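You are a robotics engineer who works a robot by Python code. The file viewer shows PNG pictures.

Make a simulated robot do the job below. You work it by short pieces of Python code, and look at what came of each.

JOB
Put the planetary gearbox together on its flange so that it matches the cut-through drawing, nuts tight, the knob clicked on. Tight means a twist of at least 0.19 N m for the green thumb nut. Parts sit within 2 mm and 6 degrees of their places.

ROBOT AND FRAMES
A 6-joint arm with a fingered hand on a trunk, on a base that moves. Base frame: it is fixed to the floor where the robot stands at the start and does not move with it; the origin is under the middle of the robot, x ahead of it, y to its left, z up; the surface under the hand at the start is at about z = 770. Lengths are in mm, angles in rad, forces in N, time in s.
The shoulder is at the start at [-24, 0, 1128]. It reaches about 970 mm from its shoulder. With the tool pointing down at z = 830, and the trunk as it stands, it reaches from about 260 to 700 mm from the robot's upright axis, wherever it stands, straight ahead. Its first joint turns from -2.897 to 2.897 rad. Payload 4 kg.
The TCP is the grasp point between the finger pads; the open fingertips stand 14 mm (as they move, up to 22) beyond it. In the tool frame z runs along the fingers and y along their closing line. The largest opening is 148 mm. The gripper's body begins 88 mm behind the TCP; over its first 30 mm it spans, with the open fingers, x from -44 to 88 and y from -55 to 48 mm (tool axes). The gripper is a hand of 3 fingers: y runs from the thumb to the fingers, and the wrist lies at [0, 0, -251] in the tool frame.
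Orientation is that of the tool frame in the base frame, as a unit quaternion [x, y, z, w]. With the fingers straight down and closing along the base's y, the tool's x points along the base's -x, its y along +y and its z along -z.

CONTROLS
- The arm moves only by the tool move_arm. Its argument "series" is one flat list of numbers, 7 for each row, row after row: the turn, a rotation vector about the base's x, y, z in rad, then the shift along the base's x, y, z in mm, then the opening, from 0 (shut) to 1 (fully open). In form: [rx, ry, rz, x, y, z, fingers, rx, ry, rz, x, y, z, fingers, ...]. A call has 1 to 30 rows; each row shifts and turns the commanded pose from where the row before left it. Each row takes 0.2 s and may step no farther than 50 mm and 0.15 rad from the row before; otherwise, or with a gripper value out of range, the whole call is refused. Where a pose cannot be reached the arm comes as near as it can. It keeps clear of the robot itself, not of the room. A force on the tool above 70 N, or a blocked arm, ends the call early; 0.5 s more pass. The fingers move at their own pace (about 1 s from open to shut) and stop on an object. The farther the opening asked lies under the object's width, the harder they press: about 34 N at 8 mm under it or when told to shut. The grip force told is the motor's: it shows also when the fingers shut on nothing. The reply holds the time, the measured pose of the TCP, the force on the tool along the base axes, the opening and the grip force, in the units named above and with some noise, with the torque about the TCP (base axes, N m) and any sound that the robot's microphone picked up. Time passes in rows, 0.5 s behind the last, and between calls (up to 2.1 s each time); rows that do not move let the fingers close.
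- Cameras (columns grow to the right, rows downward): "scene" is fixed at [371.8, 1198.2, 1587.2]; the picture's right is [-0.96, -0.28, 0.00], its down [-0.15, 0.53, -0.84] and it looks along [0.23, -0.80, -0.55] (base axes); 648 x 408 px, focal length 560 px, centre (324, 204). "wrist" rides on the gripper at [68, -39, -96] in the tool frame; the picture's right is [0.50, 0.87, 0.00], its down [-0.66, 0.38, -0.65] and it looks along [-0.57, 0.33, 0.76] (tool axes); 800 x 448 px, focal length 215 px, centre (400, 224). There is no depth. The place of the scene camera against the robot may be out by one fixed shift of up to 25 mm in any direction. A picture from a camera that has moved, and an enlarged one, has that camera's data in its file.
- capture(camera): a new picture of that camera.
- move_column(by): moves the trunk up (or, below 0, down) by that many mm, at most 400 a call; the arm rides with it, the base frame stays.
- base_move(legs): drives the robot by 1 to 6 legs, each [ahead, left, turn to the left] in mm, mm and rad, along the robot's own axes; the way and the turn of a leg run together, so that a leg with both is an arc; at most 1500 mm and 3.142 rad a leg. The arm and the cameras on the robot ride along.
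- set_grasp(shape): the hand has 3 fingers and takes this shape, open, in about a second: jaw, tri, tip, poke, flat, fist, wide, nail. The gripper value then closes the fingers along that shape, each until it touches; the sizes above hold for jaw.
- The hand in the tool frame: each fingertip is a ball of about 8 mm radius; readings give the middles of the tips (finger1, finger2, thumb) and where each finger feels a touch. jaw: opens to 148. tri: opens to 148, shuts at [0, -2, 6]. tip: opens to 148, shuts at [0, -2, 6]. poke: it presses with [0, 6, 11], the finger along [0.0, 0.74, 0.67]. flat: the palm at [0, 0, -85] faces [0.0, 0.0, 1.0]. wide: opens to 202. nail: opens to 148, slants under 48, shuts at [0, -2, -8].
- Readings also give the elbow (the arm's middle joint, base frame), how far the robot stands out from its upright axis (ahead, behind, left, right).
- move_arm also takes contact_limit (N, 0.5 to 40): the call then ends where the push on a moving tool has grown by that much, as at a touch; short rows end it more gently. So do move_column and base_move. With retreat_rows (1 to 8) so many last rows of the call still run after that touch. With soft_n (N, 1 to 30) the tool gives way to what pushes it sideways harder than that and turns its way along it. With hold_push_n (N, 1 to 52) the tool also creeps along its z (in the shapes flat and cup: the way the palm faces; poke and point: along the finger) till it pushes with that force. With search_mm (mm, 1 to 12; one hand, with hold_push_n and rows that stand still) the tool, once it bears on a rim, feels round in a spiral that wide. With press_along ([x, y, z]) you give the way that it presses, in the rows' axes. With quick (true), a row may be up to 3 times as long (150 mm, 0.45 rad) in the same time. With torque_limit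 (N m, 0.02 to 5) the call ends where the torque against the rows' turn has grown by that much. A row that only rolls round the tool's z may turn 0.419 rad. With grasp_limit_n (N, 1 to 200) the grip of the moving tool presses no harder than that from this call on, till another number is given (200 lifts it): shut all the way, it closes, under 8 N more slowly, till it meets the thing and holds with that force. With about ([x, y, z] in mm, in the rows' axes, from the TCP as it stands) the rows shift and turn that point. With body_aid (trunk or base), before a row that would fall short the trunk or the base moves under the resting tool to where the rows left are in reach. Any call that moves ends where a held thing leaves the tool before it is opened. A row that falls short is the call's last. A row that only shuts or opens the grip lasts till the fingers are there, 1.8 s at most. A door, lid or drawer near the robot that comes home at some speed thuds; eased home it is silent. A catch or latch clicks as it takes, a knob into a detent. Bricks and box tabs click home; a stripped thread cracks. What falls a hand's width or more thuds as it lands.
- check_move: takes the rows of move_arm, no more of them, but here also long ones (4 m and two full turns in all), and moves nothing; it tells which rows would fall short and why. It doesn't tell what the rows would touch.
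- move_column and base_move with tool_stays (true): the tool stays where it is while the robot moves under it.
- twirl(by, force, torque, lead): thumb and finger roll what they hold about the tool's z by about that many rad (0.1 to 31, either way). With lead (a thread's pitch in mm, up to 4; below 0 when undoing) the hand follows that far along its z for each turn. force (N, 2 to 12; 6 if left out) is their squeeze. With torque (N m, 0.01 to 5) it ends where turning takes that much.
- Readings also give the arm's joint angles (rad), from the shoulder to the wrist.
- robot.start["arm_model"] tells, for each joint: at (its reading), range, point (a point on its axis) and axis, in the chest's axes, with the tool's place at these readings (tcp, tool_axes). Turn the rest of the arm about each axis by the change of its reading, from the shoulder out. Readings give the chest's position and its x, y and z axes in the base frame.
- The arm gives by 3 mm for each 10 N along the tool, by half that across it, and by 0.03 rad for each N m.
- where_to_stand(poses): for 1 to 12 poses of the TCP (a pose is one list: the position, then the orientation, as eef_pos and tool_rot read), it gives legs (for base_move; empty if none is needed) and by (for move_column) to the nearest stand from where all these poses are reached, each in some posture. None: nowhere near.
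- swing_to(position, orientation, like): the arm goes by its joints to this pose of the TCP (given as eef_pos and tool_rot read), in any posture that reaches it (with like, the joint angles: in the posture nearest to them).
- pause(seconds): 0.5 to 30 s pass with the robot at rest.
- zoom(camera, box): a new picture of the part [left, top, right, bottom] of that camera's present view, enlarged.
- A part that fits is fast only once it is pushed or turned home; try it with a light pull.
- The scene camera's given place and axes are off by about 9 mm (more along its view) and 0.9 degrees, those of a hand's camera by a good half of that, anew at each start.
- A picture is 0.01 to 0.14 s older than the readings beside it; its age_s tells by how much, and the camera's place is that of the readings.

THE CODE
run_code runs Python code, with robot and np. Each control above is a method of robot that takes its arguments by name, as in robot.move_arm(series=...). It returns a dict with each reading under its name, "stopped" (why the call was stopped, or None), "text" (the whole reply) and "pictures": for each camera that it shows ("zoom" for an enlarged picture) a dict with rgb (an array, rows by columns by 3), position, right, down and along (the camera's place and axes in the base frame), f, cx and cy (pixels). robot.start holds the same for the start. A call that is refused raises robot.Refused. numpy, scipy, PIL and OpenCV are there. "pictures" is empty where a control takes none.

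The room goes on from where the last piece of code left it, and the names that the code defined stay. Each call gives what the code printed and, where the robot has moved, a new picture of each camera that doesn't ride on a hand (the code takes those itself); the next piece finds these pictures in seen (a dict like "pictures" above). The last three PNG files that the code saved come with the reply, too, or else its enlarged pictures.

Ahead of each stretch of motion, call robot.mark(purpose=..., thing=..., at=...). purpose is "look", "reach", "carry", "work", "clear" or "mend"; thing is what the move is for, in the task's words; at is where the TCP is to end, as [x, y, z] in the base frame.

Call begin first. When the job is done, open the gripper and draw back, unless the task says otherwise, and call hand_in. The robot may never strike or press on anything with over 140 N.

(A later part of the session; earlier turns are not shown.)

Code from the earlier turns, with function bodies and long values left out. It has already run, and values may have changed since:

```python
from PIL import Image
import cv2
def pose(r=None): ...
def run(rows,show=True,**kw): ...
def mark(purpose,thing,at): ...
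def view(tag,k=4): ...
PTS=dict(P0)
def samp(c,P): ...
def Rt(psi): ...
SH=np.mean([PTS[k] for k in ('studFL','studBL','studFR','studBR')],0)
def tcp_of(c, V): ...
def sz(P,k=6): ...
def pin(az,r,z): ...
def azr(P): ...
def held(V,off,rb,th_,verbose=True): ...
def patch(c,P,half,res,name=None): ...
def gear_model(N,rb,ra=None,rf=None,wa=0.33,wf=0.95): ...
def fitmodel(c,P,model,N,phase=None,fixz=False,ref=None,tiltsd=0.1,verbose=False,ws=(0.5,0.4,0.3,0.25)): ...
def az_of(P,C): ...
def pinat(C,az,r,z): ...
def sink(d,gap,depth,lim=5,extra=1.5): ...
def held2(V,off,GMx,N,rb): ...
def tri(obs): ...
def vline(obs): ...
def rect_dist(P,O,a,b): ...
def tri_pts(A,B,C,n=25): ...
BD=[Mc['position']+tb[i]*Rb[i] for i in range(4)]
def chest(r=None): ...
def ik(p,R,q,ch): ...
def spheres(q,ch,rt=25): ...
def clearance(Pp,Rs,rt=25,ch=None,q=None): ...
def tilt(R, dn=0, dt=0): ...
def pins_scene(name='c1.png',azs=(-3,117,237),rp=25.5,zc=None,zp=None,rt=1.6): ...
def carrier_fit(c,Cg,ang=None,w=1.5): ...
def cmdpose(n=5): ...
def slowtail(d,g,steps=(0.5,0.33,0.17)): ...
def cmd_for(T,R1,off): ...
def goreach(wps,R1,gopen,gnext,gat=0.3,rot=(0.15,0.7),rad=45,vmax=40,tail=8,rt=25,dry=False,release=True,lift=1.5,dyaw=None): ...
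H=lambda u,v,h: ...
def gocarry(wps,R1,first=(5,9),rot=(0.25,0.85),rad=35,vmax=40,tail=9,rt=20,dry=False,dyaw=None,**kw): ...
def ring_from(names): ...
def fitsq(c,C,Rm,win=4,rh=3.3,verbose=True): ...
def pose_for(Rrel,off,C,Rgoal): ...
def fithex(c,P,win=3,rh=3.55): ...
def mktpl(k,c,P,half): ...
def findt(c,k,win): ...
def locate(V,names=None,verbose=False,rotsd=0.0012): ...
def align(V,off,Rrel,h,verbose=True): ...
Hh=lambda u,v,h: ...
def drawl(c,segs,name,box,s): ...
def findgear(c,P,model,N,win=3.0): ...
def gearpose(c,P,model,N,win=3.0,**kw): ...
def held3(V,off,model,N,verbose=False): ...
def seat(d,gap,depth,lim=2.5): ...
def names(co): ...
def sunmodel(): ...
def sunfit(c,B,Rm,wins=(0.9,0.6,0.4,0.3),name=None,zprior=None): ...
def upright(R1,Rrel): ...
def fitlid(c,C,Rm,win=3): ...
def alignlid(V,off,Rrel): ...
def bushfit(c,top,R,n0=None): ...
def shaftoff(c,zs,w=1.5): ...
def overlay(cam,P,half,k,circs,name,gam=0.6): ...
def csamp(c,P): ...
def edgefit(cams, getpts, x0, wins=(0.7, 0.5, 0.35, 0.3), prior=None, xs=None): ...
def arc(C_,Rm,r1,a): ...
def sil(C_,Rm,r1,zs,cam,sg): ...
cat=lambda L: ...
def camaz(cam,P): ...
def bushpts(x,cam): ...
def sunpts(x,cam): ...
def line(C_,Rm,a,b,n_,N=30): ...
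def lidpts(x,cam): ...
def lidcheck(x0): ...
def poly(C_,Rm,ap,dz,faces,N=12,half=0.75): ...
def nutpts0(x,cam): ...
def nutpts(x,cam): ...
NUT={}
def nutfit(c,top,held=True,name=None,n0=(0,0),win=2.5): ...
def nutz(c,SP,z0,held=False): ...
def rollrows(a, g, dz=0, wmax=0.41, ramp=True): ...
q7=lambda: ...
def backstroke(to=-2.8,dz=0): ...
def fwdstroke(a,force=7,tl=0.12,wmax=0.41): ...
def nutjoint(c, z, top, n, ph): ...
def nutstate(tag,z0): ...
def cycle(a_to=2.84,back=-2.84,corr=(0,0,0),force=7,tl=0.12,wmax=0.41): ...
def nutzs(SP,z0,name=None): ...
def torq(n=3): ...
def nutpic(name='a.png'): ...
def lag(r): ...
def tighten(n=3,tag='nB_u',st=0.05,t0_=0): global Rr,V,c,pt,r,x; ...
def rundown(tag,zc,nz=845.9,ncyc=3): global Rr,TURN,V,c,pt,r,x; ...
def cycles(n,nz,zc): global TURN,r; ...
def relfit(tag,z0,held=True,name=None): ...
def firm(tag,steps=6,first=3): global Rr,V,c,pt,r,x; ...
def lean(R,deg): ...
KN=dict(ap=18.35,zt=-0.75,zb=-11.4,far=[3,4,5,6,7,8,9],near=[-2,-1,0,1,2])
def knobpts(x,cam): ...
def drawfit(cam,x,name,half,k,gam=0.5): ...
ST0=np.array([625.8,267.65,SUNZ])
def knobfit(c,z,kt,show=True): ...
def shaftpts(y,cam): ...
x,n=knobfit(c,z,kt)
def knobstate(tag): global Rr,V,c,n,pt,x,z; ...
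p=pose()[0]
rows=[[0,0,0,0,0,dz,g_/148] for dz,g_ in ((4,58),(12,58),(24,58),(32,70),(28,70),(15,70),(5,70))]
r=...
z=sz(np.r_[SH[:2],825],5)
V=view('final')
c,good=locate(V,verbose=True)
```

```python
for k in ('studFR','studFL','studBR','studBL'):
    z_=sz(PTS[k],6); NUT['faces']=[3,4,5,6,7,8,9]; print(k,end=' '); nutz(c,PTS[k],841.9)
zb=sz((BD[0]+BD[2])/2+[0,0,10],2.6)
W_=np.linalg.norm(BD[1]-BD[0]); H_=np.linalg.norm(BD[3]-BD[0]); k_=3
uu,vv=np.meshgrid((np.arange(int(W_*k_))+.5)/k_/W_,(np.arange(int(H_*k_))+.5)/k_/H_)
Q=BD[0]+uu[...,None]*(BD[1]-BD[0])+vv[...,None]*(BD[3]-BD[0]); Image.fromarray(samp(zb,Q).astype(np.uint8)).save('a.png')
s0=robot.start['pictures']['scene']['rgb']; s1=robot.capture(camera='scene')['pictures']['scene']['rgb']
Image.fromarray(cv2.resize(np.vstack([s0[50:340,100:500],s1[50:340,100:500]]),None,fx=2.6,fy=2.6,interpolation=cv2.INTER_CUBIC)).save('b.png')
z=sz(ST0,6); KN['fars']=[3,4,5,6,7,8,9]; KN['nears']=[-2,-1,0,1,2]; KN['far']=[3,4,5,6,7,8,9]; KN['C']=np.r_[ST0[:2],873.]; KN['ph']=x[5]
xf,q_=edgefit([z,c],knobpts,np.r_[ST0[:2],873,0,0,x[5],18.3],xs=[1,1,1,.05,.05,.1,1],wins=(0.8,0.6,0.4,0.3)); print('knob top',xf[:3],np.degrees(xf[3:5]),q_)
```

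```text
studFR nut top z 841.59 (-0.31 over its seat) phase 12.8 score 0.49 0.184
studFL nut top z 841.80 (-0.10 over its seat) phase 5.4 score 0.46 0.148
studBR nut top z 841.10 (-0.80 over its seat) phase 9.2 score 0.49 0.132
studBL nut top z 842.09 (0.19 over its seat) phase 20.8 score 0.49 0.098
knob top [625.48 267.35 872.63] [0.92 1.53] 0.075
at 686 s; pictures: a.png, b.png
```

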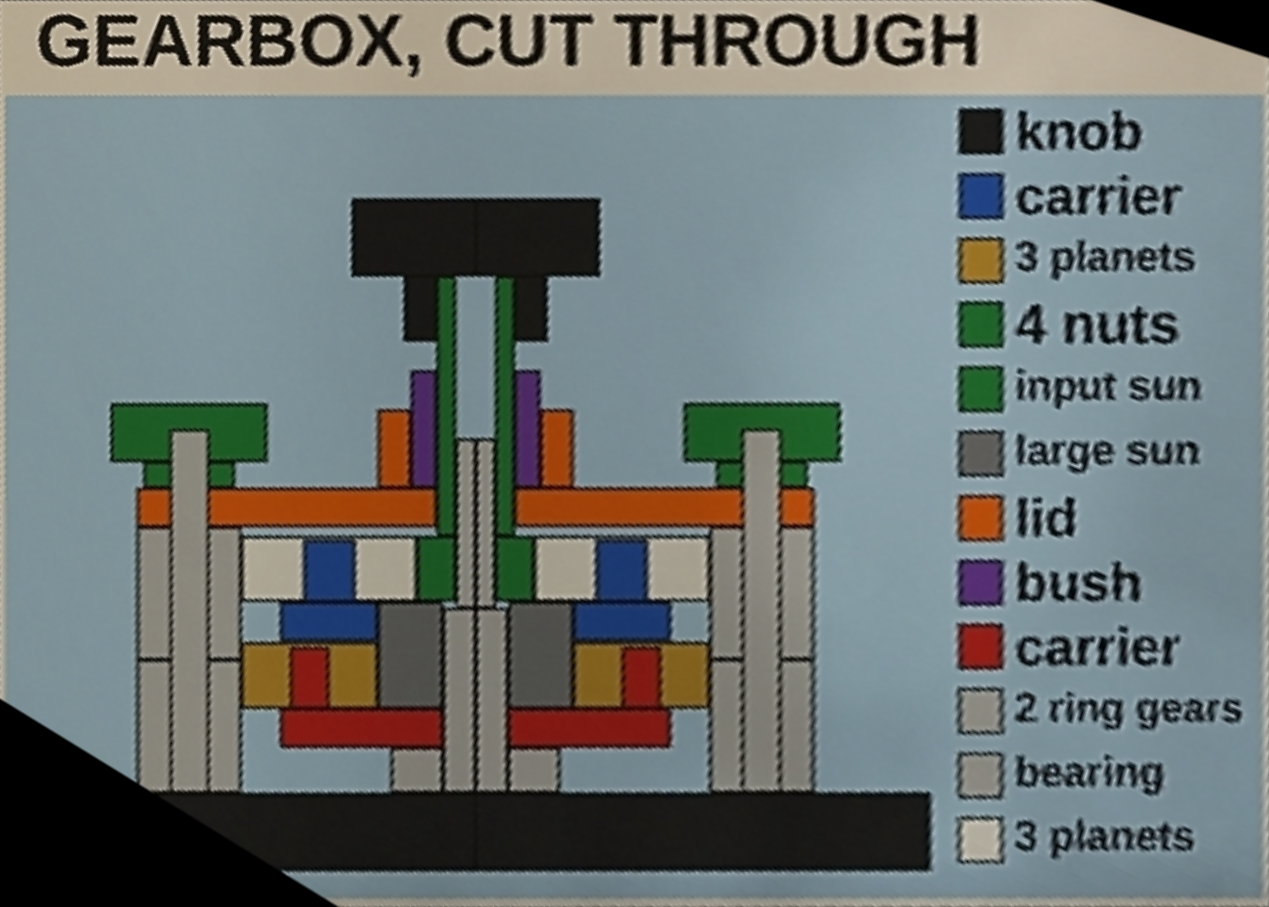

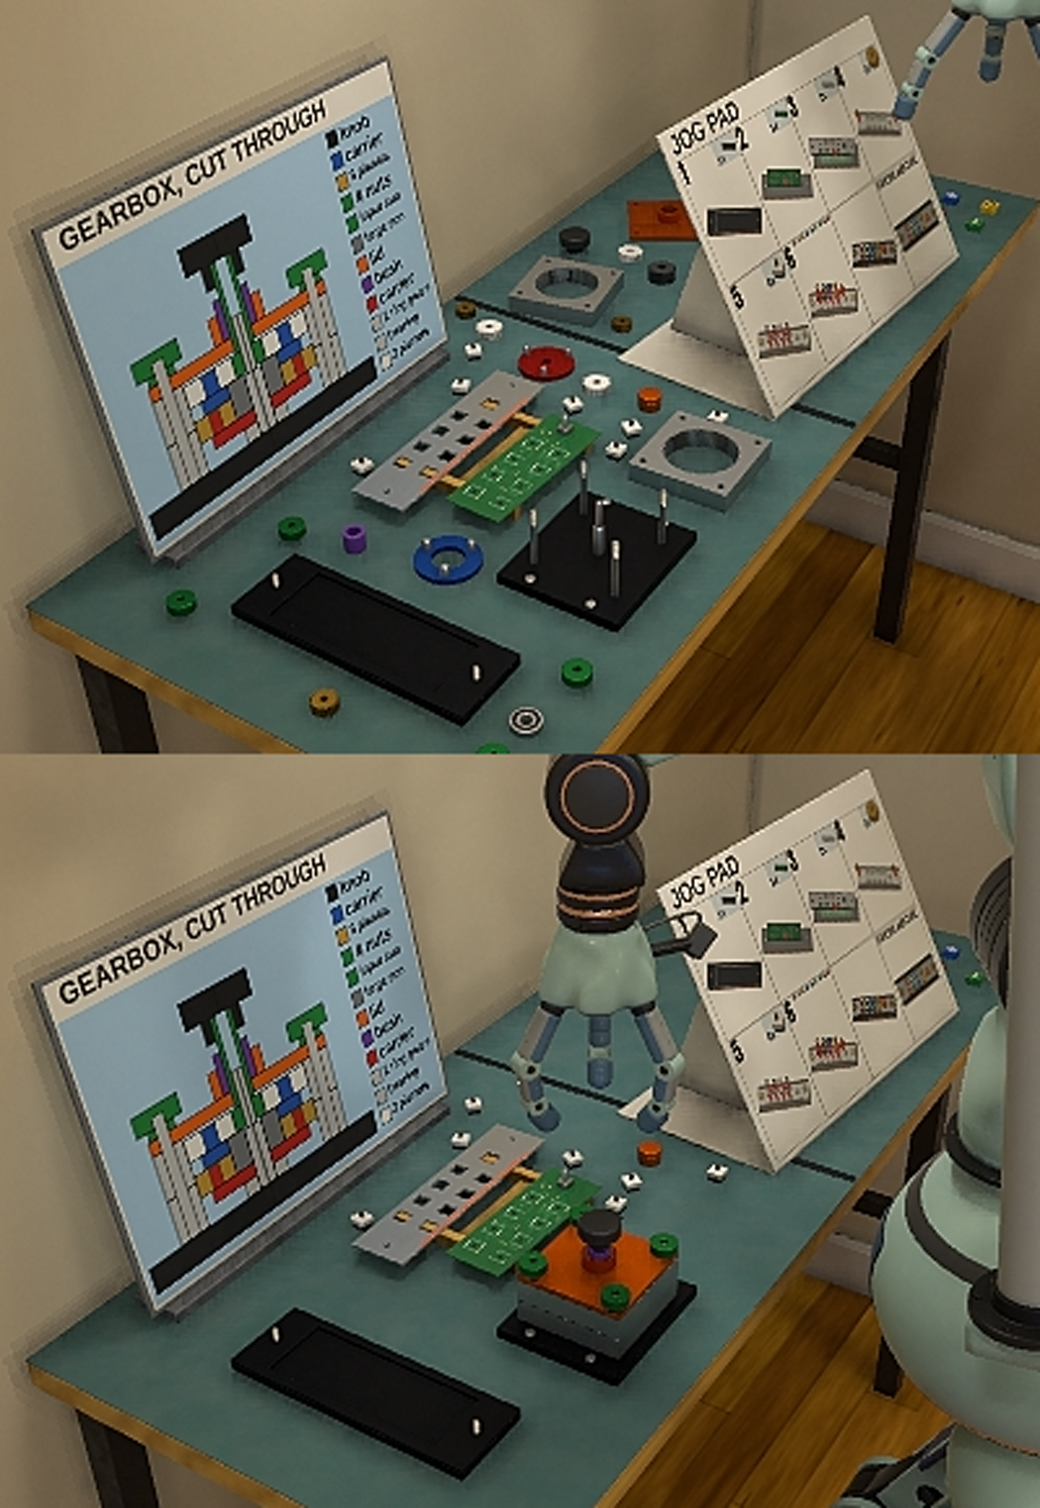

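Request:
hand_in()

```text
Handed in.
```

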